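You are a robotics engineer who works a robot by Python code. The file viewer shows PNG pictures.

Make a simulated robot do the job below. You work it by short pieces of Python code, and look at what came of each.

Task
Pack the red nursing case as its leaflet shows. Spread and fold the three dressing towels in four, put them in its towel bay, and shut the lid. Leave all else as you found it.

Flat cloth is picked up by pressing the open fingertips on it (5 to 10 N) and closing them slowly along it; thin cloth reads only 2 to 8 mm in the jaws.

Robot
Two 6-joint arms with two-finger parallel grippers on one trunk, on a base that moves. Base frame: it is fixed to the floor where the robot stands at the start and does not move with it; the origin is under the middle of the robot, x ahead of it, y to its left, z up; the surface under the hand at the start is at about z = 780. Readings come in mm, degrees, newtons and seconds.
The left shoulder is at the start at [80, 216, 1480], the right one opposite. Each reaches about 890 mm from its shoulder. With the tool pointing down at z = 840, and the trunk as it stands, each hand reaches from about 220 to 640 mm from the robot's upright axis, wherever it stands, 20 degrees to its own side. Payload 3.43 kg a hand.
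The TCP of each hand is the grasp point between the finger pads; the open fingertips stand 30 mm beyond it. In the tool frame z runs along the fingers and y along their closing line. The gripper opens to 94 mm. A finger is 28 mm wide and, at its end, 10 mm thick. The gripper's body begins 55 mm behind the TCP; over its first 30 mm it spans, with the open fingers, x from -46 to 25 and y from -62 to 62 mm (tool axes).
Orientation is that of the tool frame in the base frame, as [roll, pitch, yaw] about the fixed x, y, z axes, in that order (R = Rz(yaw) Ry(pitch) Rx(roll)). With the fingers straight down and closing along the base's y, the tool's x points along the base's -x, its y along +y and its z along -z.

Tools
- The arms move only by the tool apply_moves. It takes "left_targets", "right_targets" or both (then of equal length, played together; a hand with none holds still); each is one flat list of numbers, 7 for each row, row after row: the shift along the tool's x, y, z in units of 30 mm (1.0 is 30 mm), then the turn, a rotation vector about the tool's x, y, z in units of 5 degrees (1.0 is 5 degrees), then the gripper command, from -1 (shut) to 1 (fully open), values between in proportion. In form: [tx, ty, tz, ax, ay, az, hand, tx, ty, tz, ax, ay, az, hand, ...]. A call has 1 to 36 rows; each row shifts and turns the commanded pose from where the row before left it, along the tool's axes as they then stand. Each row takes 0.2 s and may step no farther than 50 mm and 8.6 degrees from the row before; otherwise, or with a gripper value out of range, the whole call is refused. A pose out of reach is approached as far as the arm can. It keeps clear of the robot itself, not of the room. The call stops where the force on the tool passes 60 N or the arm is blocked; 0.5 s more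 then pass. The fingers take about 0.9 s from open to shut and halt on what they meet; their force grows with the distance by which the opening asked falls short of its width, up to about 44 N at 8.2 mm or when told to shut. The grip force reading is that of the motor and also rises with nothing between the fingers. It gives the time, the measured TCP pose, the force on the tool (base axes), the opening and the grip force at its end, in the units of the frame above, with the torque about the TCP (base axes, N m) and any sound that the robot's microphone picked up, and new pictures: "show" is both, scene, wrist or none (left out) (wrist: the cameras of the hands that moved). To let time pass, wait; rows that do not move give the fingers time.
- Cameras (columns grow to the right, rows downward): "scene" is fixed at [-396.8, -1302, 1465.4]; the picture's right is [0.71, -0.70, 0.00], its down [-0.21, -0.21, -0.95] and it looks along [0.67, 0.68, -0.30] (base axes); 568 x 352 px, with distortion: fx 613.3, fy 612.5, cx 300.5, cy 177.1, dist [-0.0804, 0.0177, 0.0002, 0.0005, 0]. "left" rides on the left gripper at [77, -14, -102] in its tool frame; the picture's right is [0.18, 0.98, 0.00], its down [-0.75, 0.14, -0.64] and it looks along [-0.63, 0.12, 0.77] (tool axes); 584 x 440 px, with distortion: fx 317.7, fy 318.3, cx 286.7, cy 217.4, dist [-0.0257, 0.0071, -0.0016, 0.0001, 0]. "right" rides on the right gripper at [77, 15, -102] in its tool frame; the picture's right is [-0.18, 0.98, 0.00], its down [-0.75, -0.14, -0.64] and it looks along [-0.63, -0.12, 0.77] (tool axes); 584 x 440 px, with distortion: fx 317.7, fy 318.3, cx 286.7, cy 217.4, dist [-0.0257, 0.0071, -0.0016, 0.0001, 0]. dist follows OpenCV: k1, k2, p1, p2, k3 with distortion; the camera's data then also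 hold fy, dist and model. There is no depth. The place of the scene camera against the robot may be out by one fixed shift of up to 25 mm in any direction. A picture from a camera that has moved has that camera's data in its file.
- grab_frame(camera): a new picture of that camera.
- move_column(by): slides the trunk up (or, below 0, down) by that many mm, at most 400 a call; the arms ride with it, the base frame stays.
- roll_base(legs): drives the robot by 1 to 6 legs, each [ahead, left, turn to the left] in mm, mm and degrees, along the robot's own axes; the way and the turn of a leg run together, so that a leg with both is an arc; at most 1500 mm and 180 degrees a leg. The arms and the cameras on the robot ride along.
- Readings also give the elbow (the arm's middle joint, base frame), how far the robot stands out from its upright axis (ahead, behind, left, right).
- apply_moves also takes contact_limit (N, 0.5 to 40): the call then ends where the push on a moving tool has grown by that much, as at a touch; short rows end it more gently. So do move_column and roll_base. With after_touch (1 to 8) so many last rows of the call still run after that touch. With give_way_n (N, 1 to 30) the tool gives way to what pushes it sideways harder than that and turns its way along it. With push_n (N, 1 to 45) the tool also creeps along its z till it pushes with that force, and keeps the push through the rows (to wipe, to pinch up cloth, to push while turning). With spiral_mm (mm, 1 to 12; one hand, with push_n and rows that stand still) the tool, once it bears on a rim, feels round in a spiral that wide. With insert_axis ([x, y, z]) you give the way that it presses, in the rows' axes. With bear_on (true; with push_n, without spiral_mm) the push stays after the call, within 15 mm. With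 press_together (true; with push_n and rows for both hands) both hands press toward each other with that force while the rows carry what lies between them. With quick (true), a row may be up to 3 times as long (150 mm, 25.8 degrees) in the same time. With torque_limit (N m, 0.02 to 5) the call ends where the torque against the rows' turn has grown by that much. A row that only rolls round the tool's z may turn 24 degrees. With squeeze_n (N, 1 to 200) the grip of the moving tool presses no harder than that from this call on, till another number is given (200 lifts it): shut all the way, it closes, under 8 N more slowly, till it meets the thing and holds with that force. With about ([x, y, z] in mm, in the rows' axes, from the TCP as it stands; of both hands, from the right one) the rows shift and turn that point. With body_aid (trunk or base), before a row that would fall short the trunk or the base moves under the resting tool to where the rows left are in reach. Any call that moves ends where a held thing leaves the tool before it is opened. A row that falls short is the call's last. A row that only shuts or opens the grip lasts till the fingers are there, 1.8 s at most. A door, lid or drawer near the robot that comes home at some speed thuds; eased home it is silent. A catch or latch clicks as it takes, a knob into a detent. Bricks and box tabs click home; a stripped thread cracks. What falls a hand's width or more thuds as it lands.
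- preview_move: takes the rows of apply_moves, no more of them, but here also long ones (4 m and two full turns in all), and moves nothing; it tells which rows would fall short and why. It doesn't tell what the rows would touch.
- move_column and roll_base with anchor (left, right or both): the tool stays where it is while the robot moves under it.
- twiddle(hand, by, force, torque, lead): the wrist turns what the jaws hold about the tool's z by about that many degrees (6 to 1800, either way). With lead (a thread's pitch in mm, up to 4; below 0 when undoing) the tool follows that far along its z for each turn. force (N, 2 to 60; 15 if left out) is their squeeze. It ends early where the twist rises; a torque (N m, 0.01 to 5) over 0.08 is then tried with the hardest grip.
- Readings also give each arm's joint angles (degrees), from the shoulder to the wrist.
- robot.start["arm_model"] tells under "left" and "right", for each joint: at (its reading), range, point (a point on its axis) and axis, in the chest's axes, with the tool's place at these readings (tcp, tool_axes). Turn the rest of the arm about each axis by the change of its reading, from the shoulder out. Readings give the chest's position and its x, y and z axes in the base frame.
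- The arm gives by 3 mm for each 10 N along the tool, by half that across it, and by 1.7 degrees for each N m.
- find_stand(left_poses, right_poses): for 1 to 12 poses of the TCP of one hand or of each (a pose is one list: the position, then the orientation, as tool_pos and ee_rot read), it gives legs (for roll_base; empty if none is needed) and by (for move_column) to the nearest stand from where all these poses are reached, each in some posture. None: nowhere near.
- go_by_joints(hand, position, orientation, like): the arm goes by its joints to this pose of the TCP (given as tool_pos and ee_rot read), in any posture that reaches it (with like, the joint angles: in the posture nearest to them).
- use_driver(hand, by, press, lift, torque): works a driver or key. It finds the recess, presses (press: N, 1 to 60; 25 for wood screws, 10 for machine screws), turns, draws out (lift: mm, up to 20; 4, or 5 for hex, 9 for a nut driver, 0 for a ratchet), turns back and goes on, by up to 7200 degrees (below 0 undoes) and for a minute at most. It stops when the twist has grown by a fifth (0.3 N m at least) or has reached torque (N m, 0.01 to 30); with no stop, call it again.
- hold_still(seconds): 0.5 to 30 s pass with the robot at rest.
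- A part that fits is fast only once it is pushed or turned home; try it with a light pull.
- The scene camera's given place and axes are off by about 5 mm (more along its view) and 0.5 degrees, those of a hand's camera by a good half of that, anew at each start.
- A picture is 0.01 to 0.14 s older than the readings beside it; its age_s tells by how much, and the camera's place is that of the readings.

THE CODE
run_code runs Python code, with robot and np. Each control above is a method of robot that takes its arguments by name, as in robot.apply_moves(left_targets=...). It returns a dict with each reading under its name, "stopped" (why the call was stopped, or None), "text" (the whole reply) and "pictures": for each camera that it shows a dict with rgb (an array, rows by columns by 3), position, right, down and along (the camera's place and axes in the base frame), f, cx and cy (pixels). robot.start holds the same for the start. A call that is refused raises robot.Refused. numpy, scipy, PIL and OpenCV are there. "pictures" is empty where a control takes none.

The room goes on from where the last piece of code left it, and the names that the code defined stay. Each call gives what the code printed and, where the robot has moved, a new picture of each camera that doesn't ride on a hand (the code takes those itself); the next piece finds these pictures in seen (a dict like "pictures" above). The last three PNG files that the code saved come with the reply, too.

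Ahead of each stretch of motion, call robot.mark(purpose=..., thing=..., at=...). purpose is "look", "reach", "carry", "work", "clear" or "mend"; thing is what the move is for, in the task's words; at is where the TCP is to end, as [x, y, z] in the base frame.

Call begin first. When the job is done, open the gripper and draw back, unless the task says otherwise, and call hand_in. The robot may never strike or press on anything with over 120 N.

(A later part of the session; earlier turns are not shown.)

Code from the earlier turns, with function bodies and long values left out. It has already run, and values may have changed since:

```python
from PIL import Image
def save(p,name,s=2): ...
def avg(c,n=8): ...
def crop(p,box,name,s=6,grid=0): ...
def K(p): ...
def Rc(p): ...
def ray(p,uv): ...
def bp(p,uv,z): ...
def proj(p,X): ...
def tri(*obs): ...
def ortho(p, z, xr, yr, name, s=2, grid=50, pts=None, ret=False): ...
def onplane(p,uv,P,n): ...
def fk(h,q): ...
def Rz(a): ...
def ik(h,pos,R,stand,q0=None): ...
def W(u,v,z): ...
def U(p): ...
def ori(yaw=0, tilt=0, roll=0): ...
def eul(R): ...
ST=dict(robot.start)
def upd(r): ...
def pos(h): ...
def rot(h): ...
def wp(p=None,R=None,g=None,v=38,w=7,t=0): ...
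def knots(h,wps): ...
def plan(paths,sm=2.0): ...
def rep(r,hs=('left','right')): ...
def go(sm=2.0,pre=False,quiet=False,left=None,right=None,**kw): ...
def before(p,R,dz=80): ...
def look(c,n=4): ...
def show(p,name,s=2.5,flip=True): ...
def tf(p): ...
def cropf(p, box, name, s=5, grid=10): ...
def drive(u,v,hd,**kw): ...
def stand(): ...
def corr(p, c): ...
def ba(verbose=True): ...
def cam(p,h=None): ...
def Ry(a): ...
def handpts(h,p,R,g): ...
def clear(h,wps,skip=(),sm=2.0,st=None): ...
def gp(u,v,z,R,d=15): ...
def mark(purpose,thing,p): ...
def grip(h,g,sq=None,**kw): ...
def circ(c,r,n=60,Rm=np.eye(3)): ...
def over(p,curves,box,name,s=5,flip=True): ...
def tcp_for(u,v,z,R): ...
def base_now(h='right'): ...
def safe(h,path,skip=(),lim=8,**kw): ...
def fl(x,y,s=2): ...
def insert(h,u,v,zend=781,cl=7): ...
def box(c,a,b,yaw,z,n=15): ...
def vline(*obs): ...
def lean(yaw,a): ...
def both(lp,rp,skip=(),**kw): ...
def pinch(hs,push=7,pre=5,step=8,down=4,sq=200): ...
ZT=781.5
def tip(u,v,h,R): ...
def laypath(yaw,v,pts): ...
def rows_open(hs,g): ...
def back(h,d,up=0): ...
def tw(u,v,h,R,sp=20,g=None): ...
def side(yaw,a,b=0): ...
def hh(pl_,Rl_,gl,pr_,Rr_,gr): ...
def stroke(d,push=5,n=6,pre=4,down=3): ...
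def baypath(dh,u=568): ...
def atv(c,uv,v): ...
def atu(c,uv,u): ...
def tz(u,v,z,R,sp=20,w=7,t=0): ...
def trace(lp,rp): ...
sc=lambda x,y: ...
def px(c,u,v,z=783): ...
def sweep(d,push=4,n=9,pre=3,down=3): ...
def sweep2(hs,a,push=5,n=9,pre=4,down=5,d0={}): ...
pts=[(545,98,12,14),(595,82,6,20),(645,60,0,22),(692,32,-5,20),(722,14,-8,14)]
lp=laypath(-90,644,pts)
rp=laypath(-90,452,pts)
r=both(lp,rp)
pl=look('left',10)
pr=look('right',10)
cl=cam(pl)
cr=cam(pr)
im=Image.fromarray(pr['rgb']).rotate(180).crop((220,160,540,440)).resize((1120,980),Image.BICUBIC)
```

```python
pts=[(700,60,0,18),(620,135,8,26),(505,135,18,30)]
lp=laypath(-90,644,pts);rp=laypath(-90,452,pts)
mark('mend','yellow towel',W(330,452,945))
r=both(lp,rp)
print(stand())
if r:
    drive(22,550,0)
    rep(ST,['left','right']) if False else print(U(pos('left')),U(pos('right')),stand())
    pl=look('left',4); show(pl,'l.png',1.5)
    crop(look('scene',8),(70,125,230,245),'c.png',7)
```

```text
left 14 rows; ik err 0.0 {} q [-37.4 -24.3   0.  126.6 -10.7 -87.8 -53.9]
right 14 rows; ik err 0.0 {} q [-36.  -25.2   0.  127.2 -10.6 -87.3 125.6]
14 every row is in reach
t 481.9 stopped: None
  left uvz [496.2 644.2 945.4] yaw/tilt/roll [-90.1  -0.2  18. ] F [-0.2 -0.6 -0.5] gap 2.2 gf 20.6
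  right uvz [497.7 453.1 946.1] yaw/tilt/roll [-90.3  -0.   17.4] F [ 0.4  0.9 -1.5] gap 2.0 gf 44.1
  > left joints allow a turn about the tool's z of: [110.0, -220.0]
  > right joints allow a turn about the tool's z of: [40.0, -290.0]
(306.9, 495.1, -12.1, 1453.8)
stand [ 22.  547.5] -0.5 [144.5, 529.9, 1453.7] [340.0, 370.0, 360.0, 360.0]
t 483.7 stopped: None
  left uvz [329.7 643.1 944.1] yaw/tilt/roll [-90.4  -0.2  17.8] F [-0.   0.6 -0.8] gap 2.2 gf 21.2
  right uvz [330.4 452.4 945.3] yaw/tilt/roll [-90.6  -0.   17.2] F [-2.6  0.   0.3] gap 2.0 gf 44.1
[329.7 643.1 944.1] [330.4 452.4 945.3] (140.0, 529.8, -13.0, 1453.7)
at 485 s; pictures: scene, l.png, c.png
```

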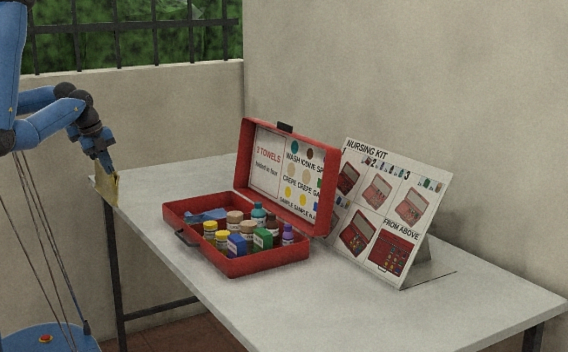

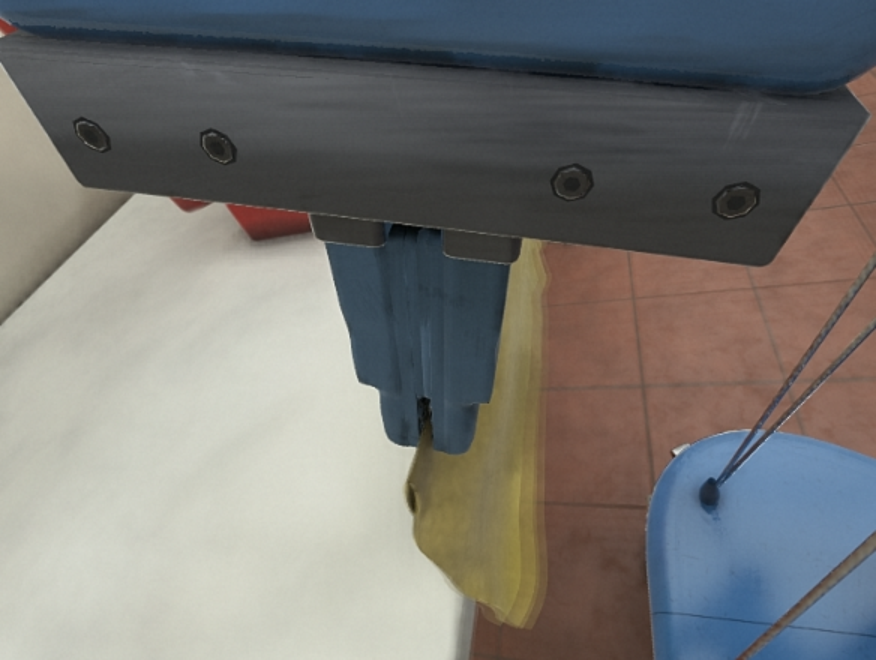

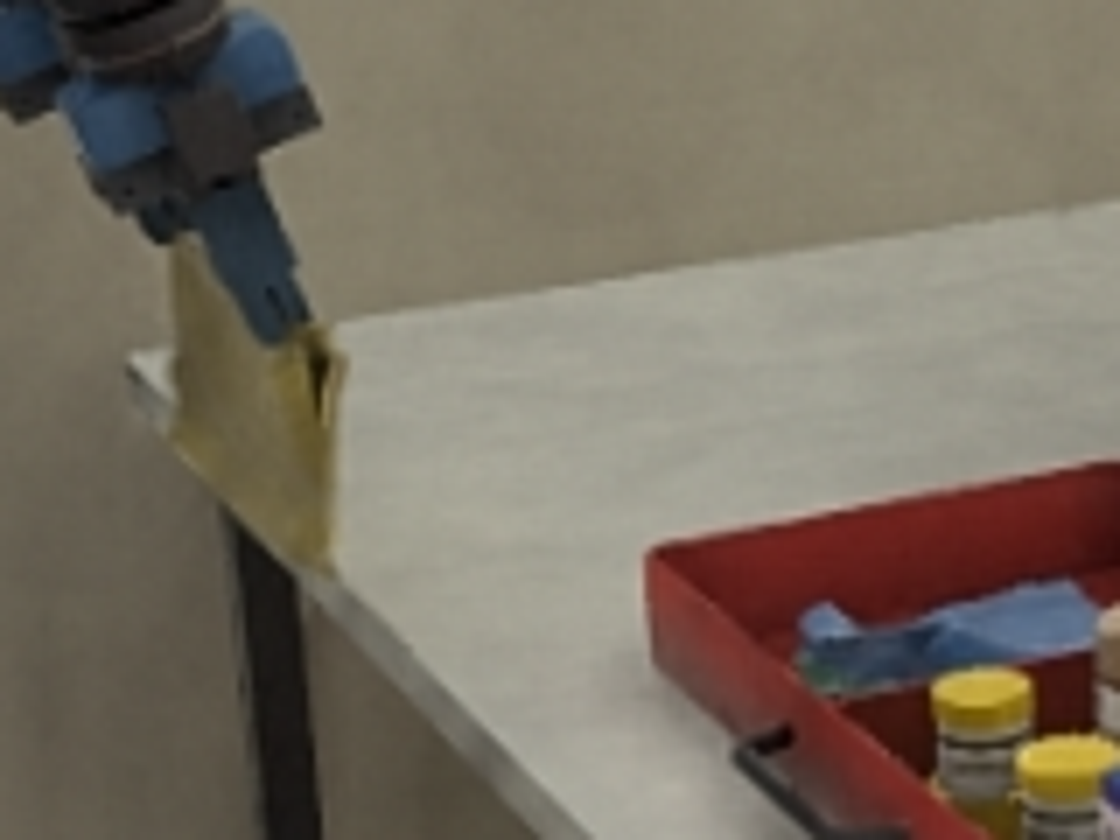

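```python
cl=cam(pl);print(bp(cl,fl(474,610,1.5),ZT),bp(cl,fl(468,658,1.5),ZT))
pts=[(322,118,8,12),(320,42,0,20),(362,30,-8,16),(435,25,-14,20),(505,14,-18,18)]
lp=laypath(-90,644,pts);rp=laypath(-90,453,pts)
mark('mend','yellow towel',rp[-1]['p'])
r=both(lp,rp)
if r:
    pr=look('right',6);pl=look('left',6);cl=cam(pl);cr=cam(pr)
    show(pr,'r.png',1.5);show(pl,'l.png',1.5)
    crop(look('scene',8),(70,125,230,245),'c.png',7)
```

```text
[355.4 669.2 781.5] [355.5 688.8 781.5]
left 19 rows; ik err 0.0 {} q [-13.5  26.6   0.   46.6   4.3 -90.6 -76.6]
right 19 rows; ik err 0.0 {} q [-14.8  27.8   0.   44.6   4.4 -89.8 103.6]
19 every row is in reach
t 489.2 stopped: None
  left uvz [511.4 644.1 825.6] yaw/tilt/roll [-89.9   0.1 -17.6] F [ 1.   1.2 -0.6] gap 2.2 gf 20.9
  right uvz [511.2 452.4 825.5] yaw/tilt/roll [-90.3  -0.  -17.4] F [0.4 3.1 0.2] gap 2.0 gf 44.1
  > left joints allow a turn about the tool's z of: [90.0, -240.0]
  > right joints allow a turn about the tool's z of: [60.0, -270.0]
at 489 s; pictures: scene, r.png, l.png, c.png
```

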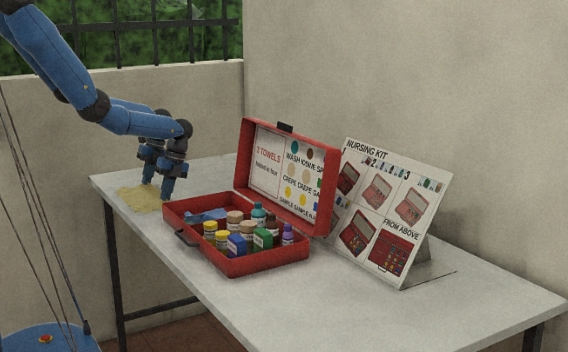

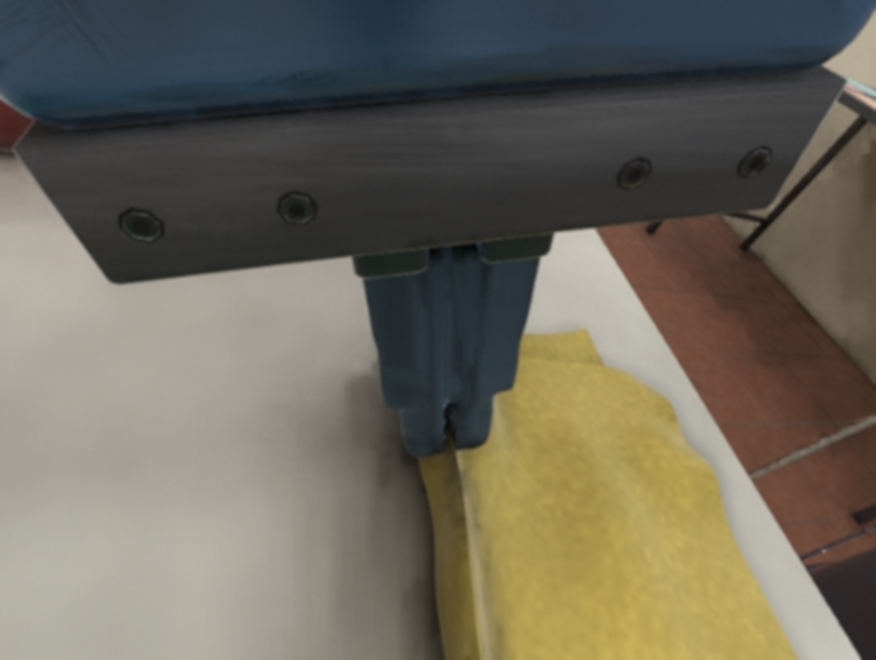

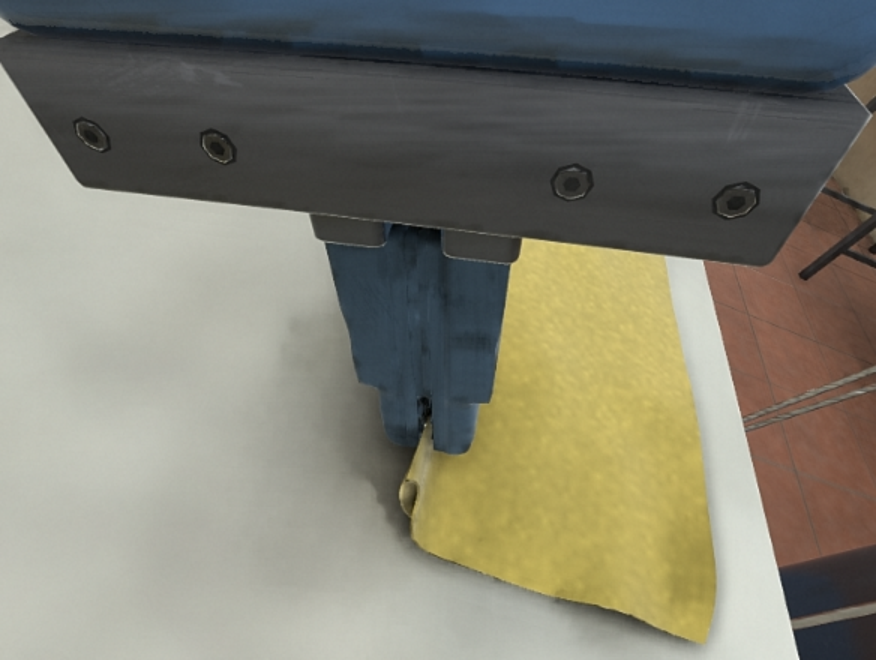

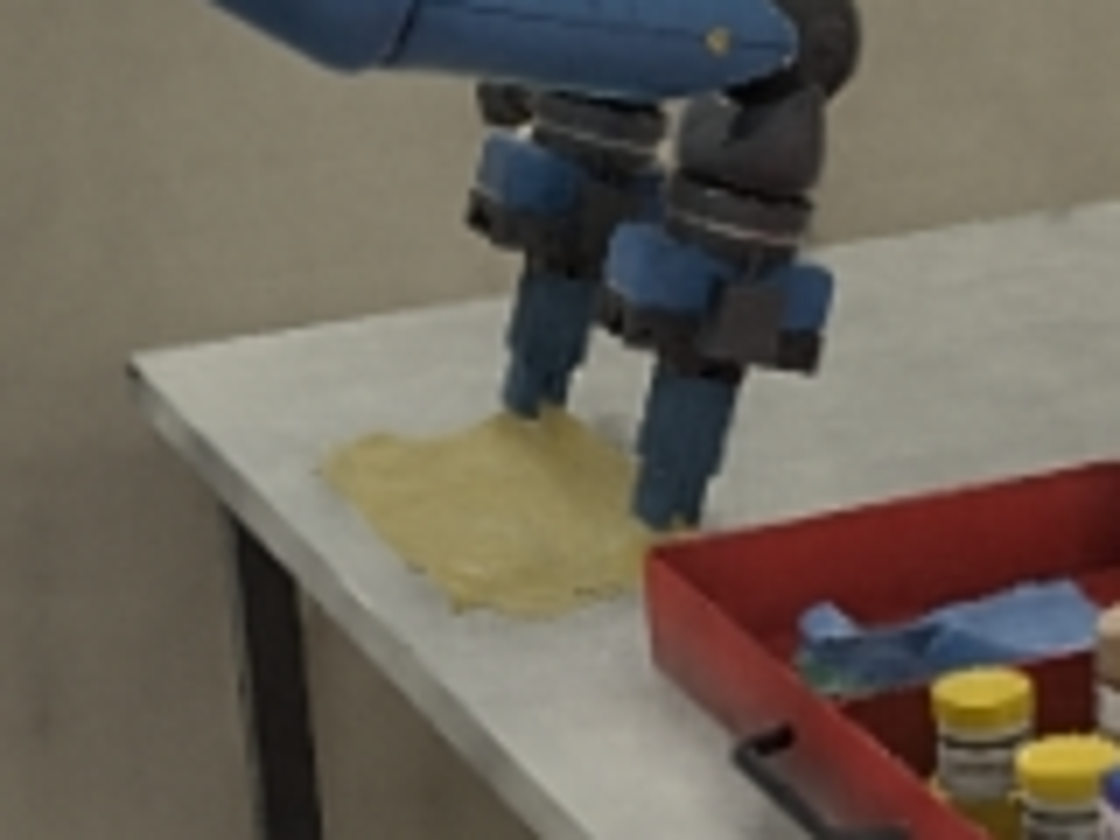

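```python
ortho(cl,785,(350,550),(520,720),'o2.png',4,20)
ortho(cr,785,(350,550),(350,550),'o1.png',4,20)
im=Image.fromarray(pl['rgb']).rotate(180).crop((240,260,500,440)).resize((1300,900),Image.BICUBIC);im.save('l.png')
```

```text
at 489 s; pictures: o2.png, o1.png, l.png
```

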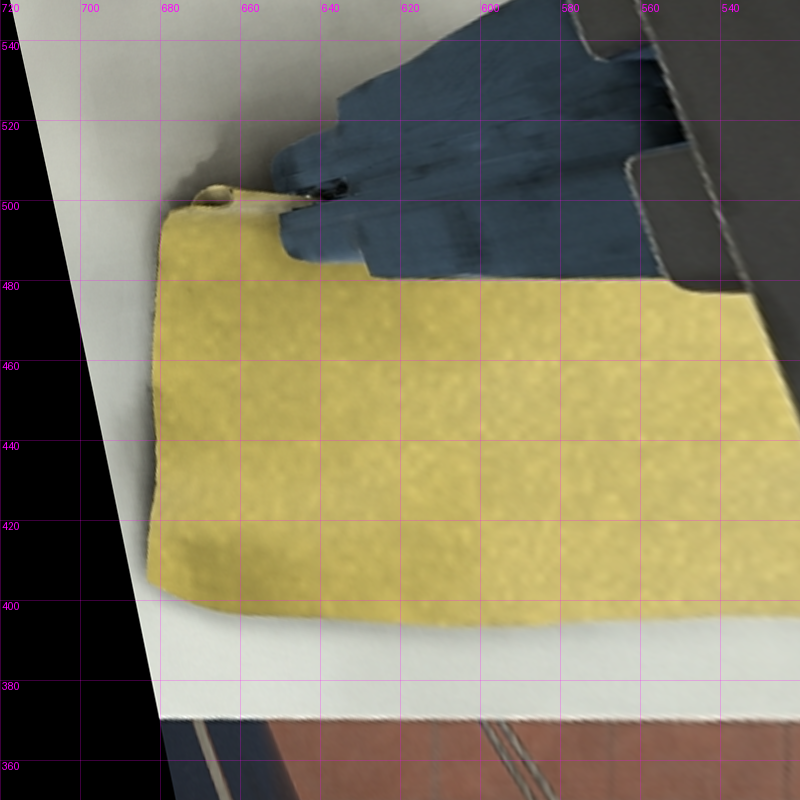

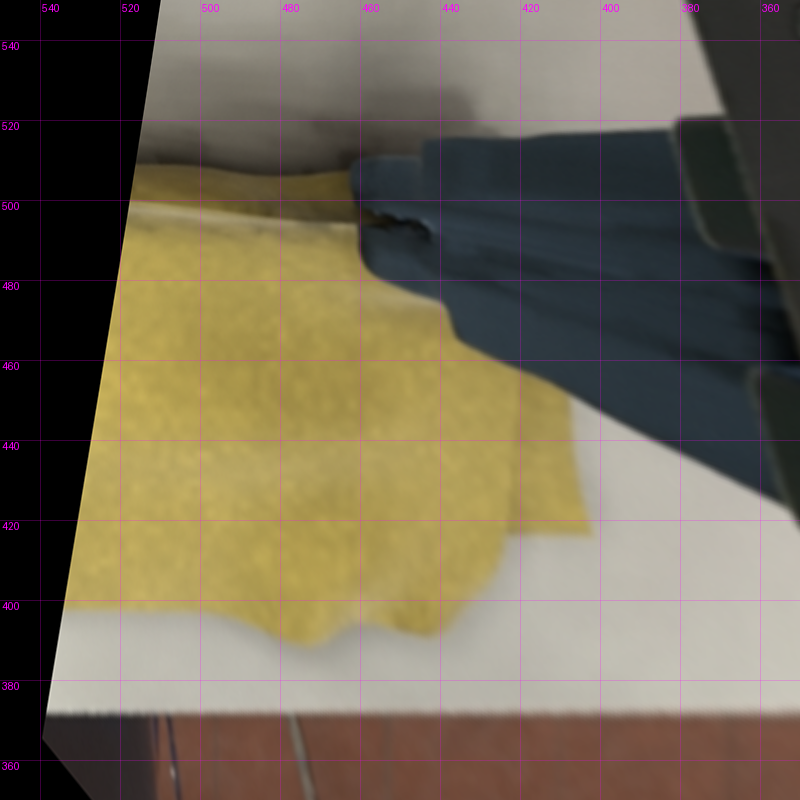

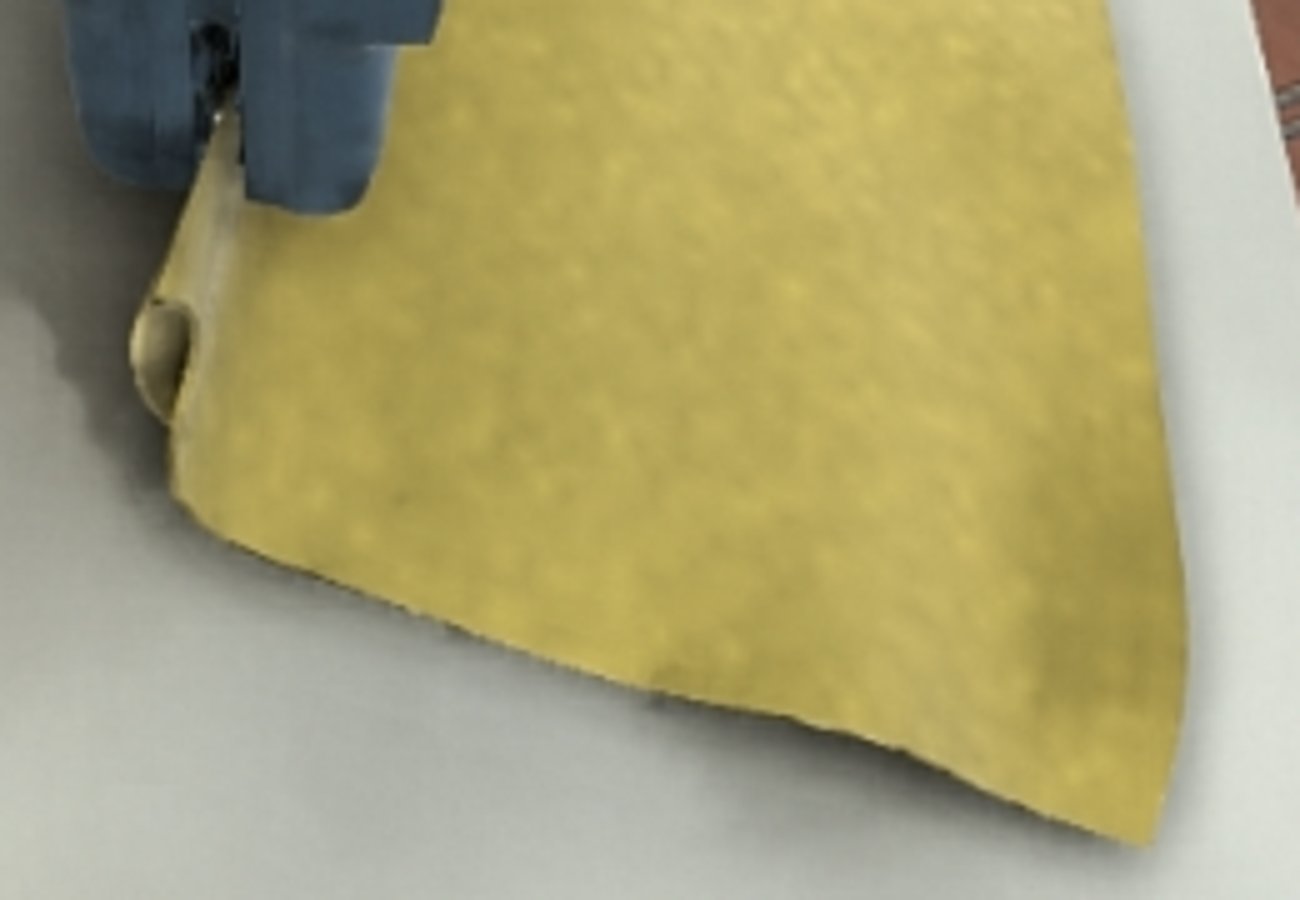

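```python
mark('clear','yellow towel',W(450,546,915))
def away(h): return pos(h)+W(12,0,0)-W(0,0,0)+[0,0,26]
lp=[wp(pos('left')+[0,0,3],g=16,v=3,t=3),wp(away('left'),lean(-90,-14),16,v=10),wp(W(500,700,915),lean(-70,0),30,v=28),wp(W(440,790,960),lean(-50,10),44,v=32)]
rp=[wp(pos('right')+[0,0,3],g=16,v=3,t=3),wp(away('right'),lean(-90,-14),16,v=10),wp(W(495,470,905),lean(-55,-2),36,v=22,w=8),wp(W(446,546,915),ori(0,0),56,v=24,w=8)]
trace(lp,rp)
r=both(lp,rp)
if r:
    pr=look('right',6);pl=look('left',6);cl=cam(pl);cr=cam(pr)
    ortho(cr,786,(360,580),(380,710),'o1.png',3.4,20)
    crop(look('scene',8),(100,160,200,230),'c.png',10)
```

```text
[(192, 30), (192, 30), (192, 30), (192, 30), (192, 30), (192, 30), (194, 31), (201, 36), (209, 45), (216, 58), (224, 68), (230, 73), (233, 78), (235, 85), (238, 94), (240, 104), (243, 104), (245, 105), (247, 107), (248, 108)]
left 15 rows; ik err 0.0 {} q [  5.7  -7.2   0.  116.9   0.9 -99.7 -54.9]
right 20 rows; ik err 0.0 {} q [ -32.3    8.2    0.    91.8    0.  -100.1   31.8]
20 every row is in reach
t 498.9 stopped: None
  left uvz [441.6 790.  960.5] yaw/tilt/roll [-50.5   6.4   7.4] F [-0.4 -0.3 -0.8] gap 43.2 gf 0.1
  right uvz [446.5 546.6 914.9] yaw/tilt/roll [ 0.  -0.6 -0.1] F [ 0.8 -0.2  0.9] gap 55.8 gf 0.0
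  > left joints allow a turn about the tool's z of: [110.0, -220.0]
  > right joints allow a turn about the tool's z of: [140.0, -200.0]
at 499 s; pictures: scene, o1.png, c.png
```

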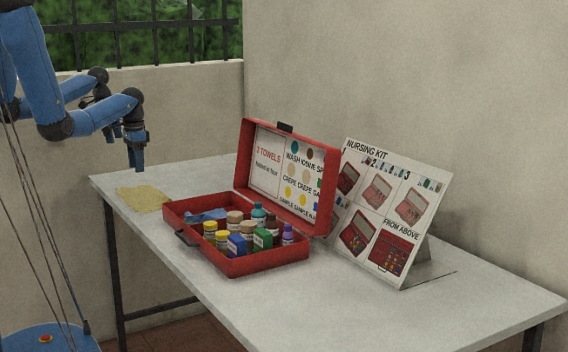

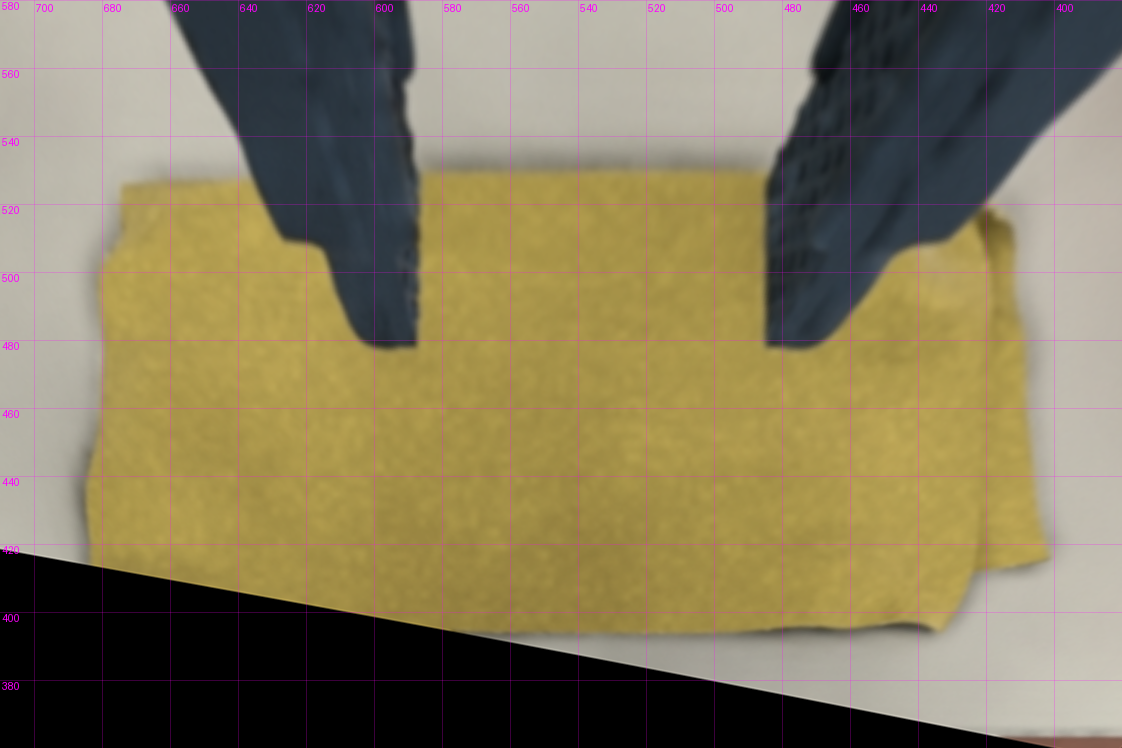

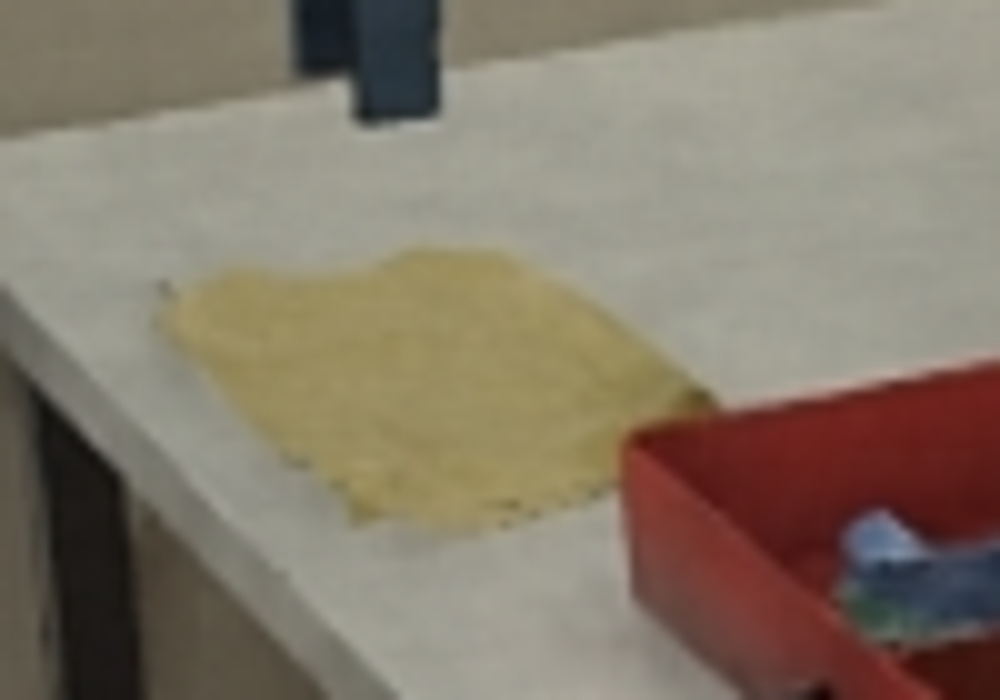

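```python
pth=[wp(W(456,546,812),g=0),wp(W(470,535,950))]+baypath(24,566)
clear('right',pth);t=go(right=pth,pre=True)
mark('reach','yellow towel',W(456,546,812))
r=go(right=[wp(W(456,546,850),ori(0),56,v=26),wp(W(456,546,820),v=14)])
r=pinch(['right'],push=9,pre=5,step=7)
pr=look('right',6); show(pr,'r.png',2)
```

```text
right 29 rows; ik err 0.0 {'div': (23, 28, 9), 'wash': (27, 28, 40), 'crepeA': (36, 28, 45)} q [ 22.9  28.2   0.   50.9  11.1 -84.  -25.1]
29 every row is in reach
t 500.7 stopped: None
  right uvz [457.  546.1 820.3] yaw/tilt/roll [ 0.4  0.1 -0. ] F [-1.  -0.5 -0.6] gap 55.8 gf 0.0
  > right joints allow a turn about the tool's z of: [140.0, -200.0]
t 510.0 stopped: None
  right uvz [457.6 546.1 812.4] yaw/tilt/roll [0.2 0.3 0.2] F [ 1.1 -0.9  9.2] gap 8.3 gf 7.4
  > right joints allow a turn about the tool's z of: [140.0, -200.0]
at 510 s; pictures: scene, r.png
```

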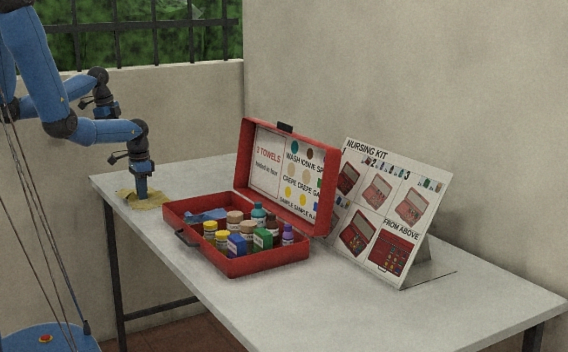

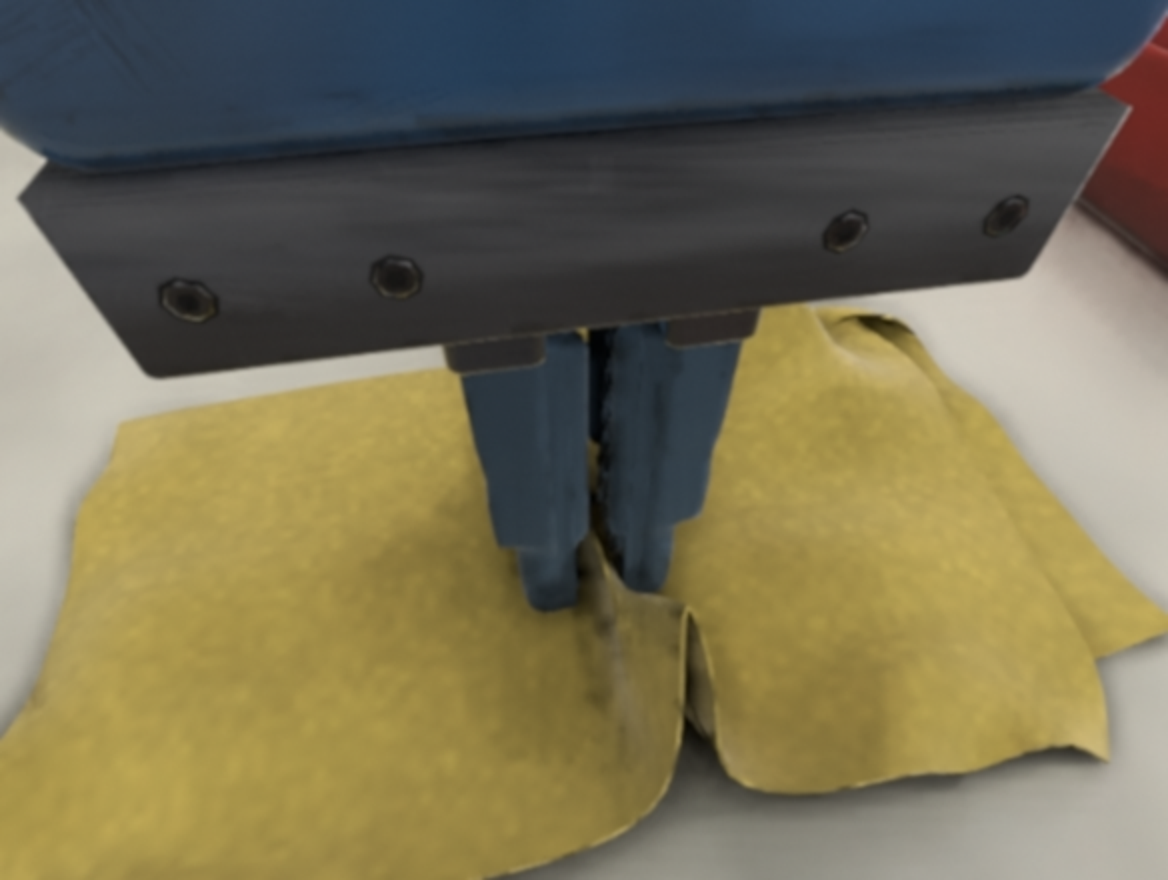

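```python
mark('work','yellow towel',W(460,543,870))
r=go(right=[wp(W(457.6,546,824),g=0,v=6),wp(W(460,544,870),v=16)])
pr=look('right',6); show(pr,'r.png',2)
crop(look('scene',8),(100,140,200,230),'c.png',10)
```

```text
t 511.9 stopped: None
  right uvz [459.7 544.  867.8] yaw/tilt/roll [0.2 0.3 0.2] F [ 0.2  1.3 -0.3] gap 2.6 gf 35.9
  > right joints allow a turn about the tool's z of: [140.0, -200.0]
at 512 s; pictures: scene, r.png, c.png
```

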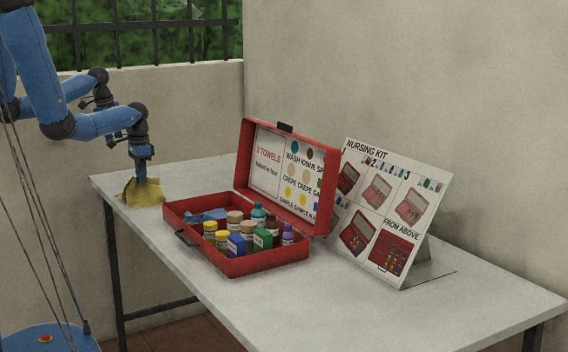

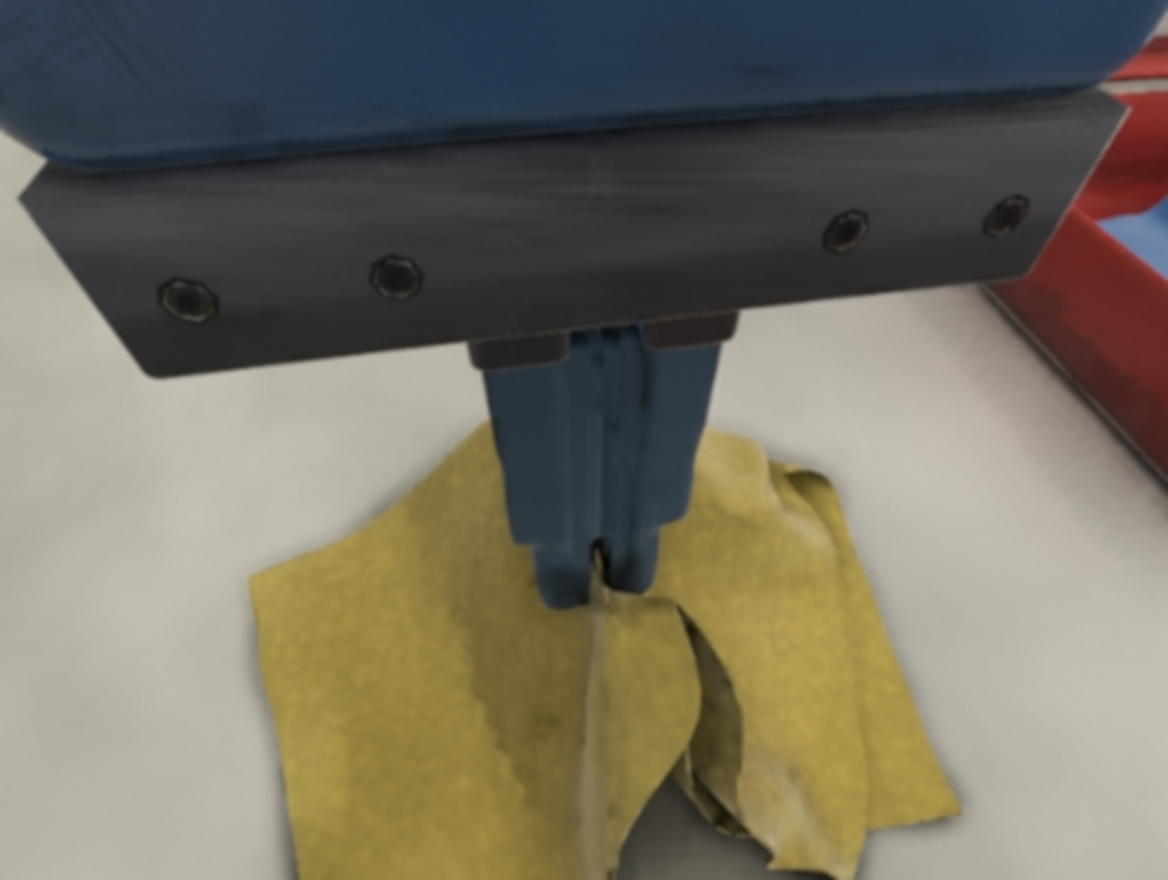

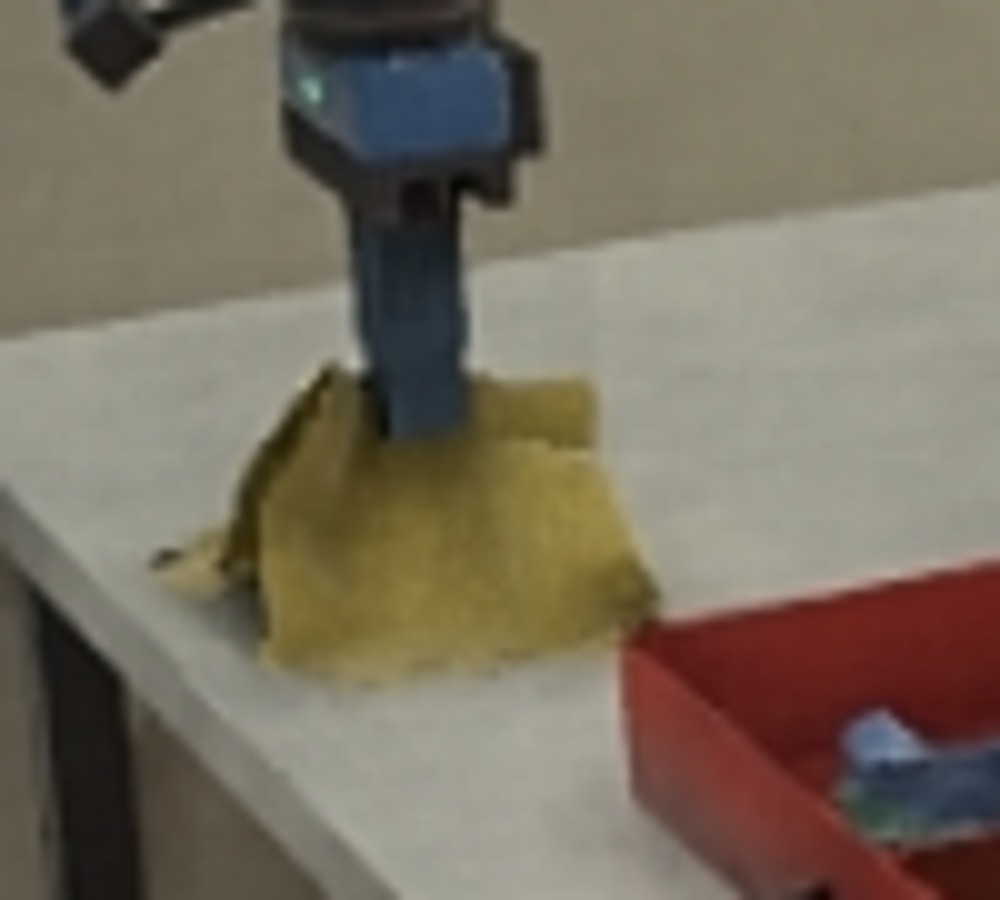

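```python
pth=[wp(W(480,535,948),g=0,v=22),tw(560,440,152,ori(0,0,16),26)]
mark('carry','yellow towel',tip(566,178,44,ori(0,0,12)))
r=safe('right',pth)
pr=look('right',6); show(pr,'r.png',2)
pl=look('left',6); show(pl,'l.png',2)
crop(look('scene',8),(140,125,240,215),'c.png',10)
```

```text
right 11 rows; ik err 0.0 {} q [  -5.9   17.7    0.    86.    16.3 -101.7    9. ]
11 every row is in reach
t 514.5 stopped: None
  right uvz [560.6 431.9 961.4] yaw/tilt/roll [ 0.  -0.2 15.8] F [-0.5  1.2  0.1] gap 2.6 gf 35.9
  > right joints allow a turn about the tool's z of: [160.0, -180.0]
at 515 s; pictures: scene, r.png, l.png, c.png
```

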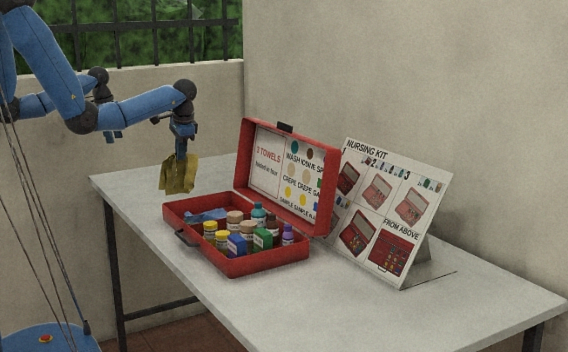

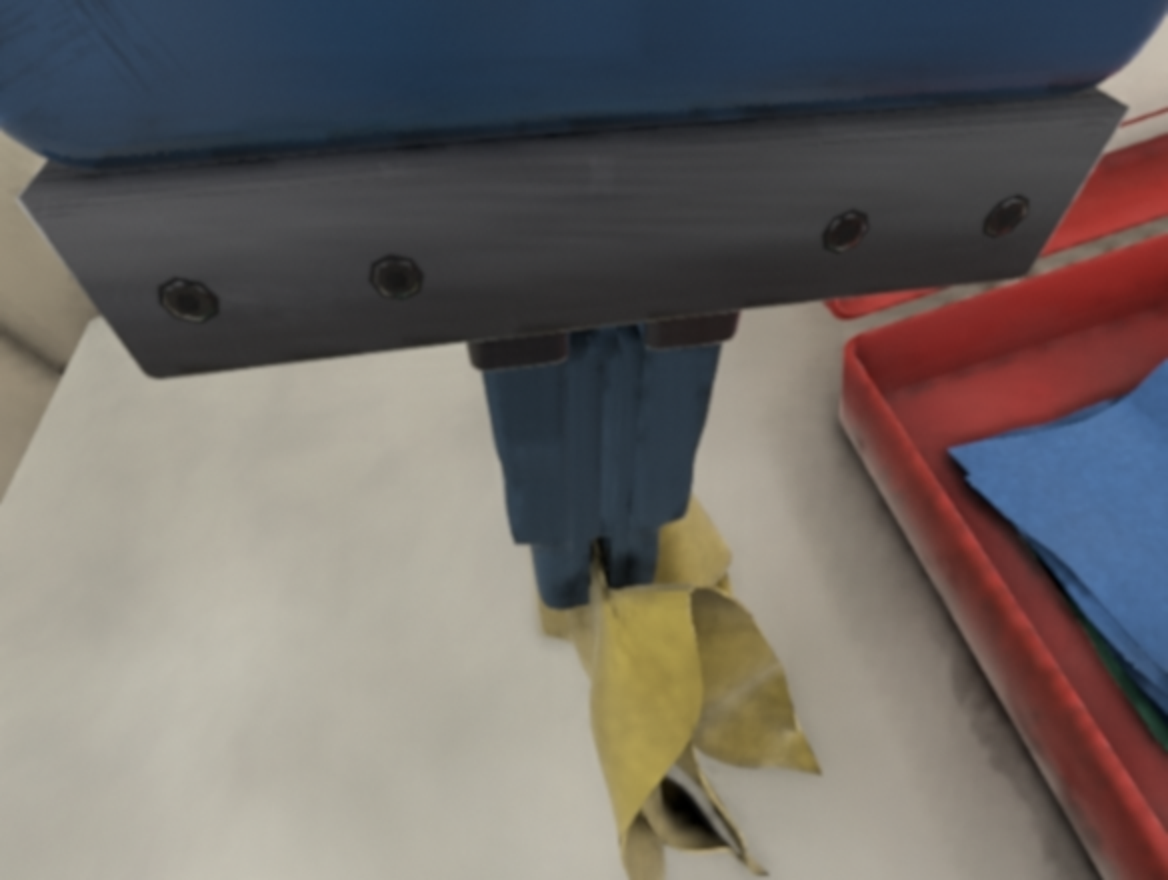

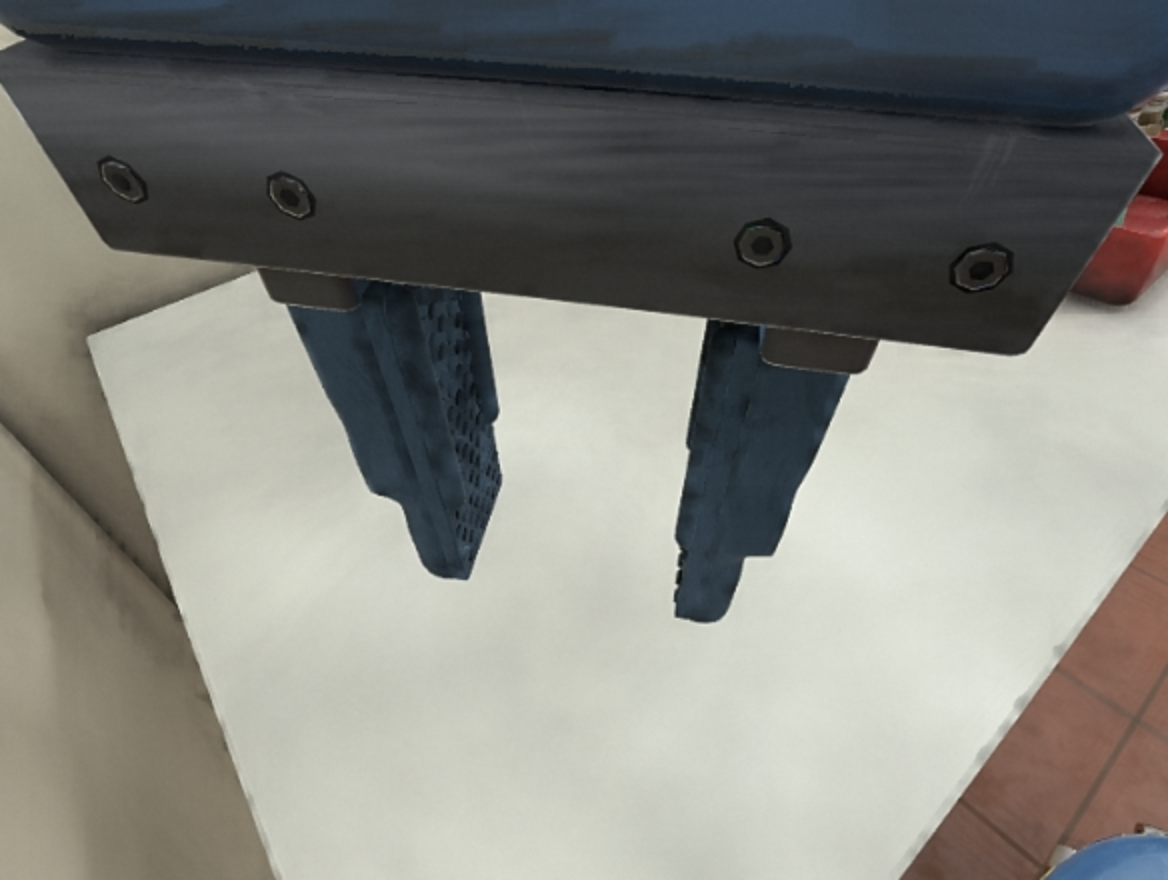

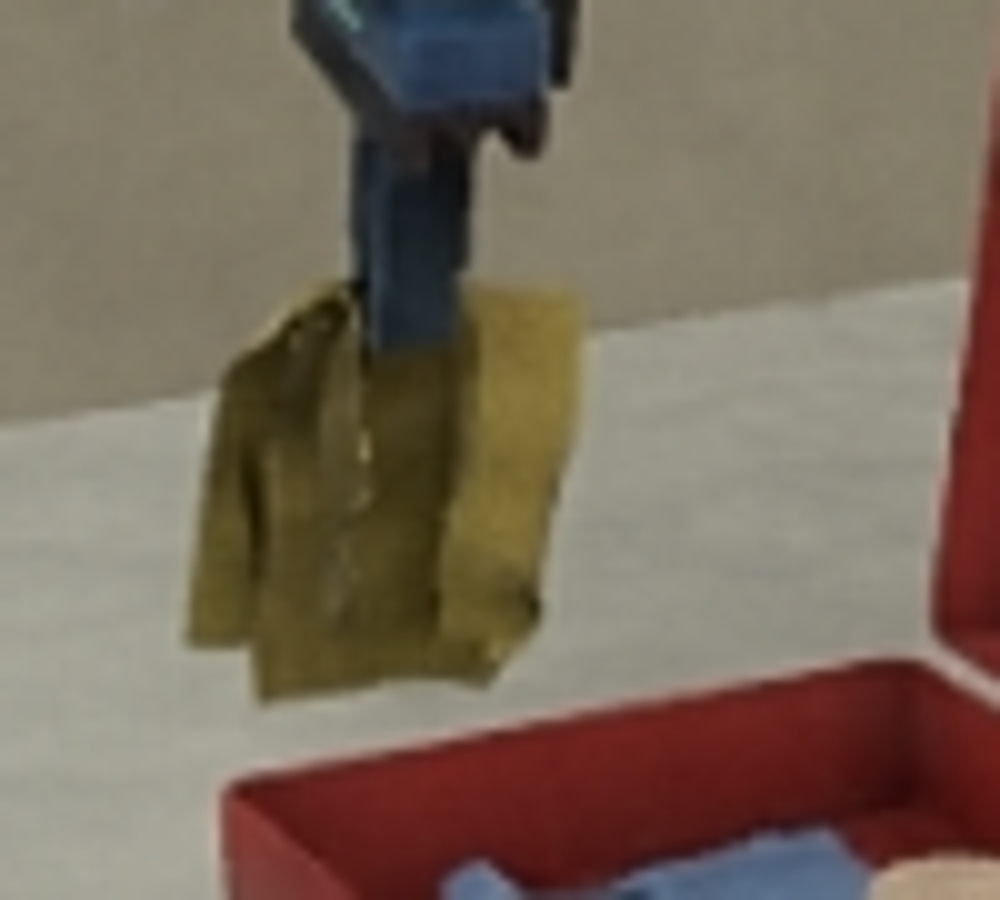

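```python
def oy(yaw,roll): return side(yaw,-roll)
pth=[tw(548,385,132,oy(-26,18),20),tw(554,345,118,oy(-24,24),13),tw(566,295,100,oy(-8,28),14),tw(568,250,86,oy(0,28),16),tw(568,226,68,oy(0,24),14),tw(568,200,47,oy(0,17),14),tw(568,178,41,oy(0,12),12)]
r=safe('right',pth)
pr=look('right',6); show(pr,'r.png',2)
crop(look('scene',8),(140,150,290,260),'c.png',7)
```

```text
right 23 rows; ik err 0.0 {'caseL': (42, 10, 1), 'div': (23, 22, 9), 'wash': (24, 22, 40), 'crepeA': (33, 21, 45)} q [ 22.8  28.9   0.   49.1  11.1 -82.9 -25.2]
23 every row is in reach
t 519.6 stopped: None
  right uvz [568.1 171.8 851.4] yaw/tilt/roll [-0.1 -0.  12.4] F [0.2 1.2 0.2] gap 2.6 gf 35.4
  > right joints allow a turn about the tool's z of: [190.0, -140.0]
at 520 s; pictures: scene, r.png, c.png
```

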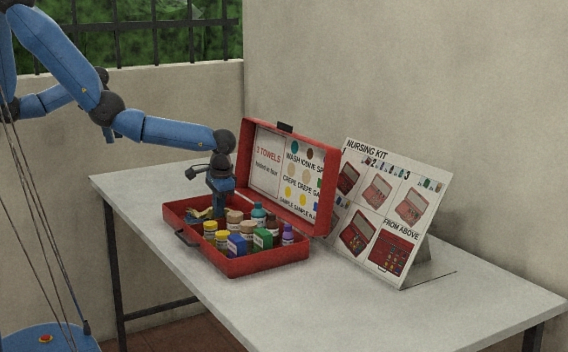

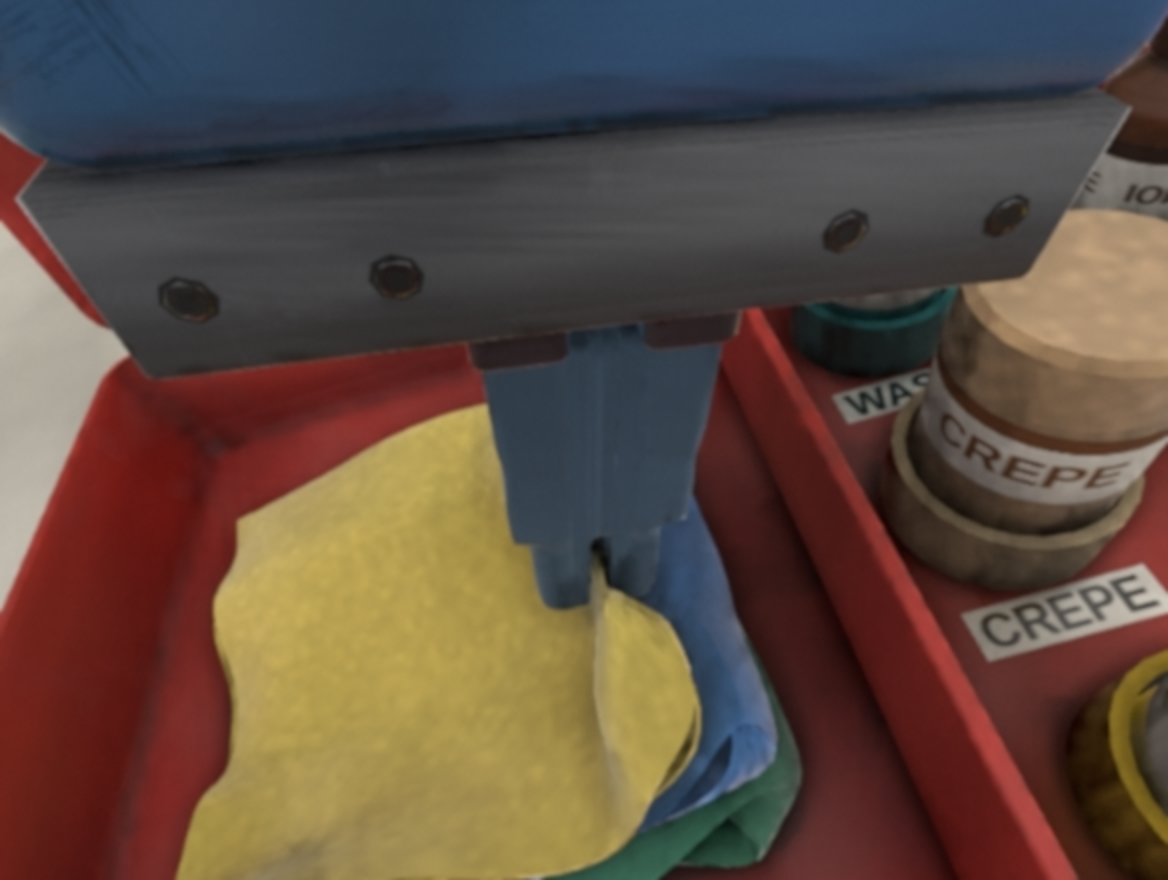

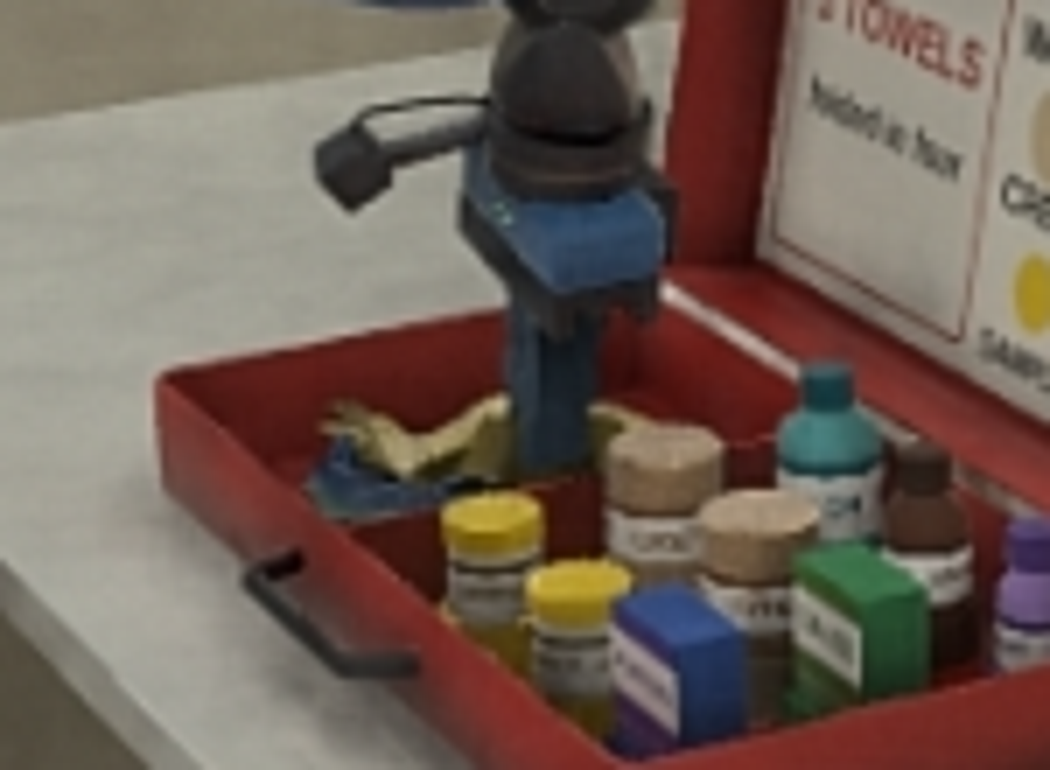

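```python
pr=look('right',16);cr=cam(pr)
im=Image.fromarray(pr['rgb']).rotate(180).crop((250,270,420,440)).resize((1020,1020),Image.BICUBIC);im.save('r.png')
ortho(cr,815,(470,680),(130,320),'o1.png',5,20)
crop(look('scene',24),(178,198,238,232),'c.png',18)
```

```text
at 520 s; pictures: r.png, o1.png, c.png
```

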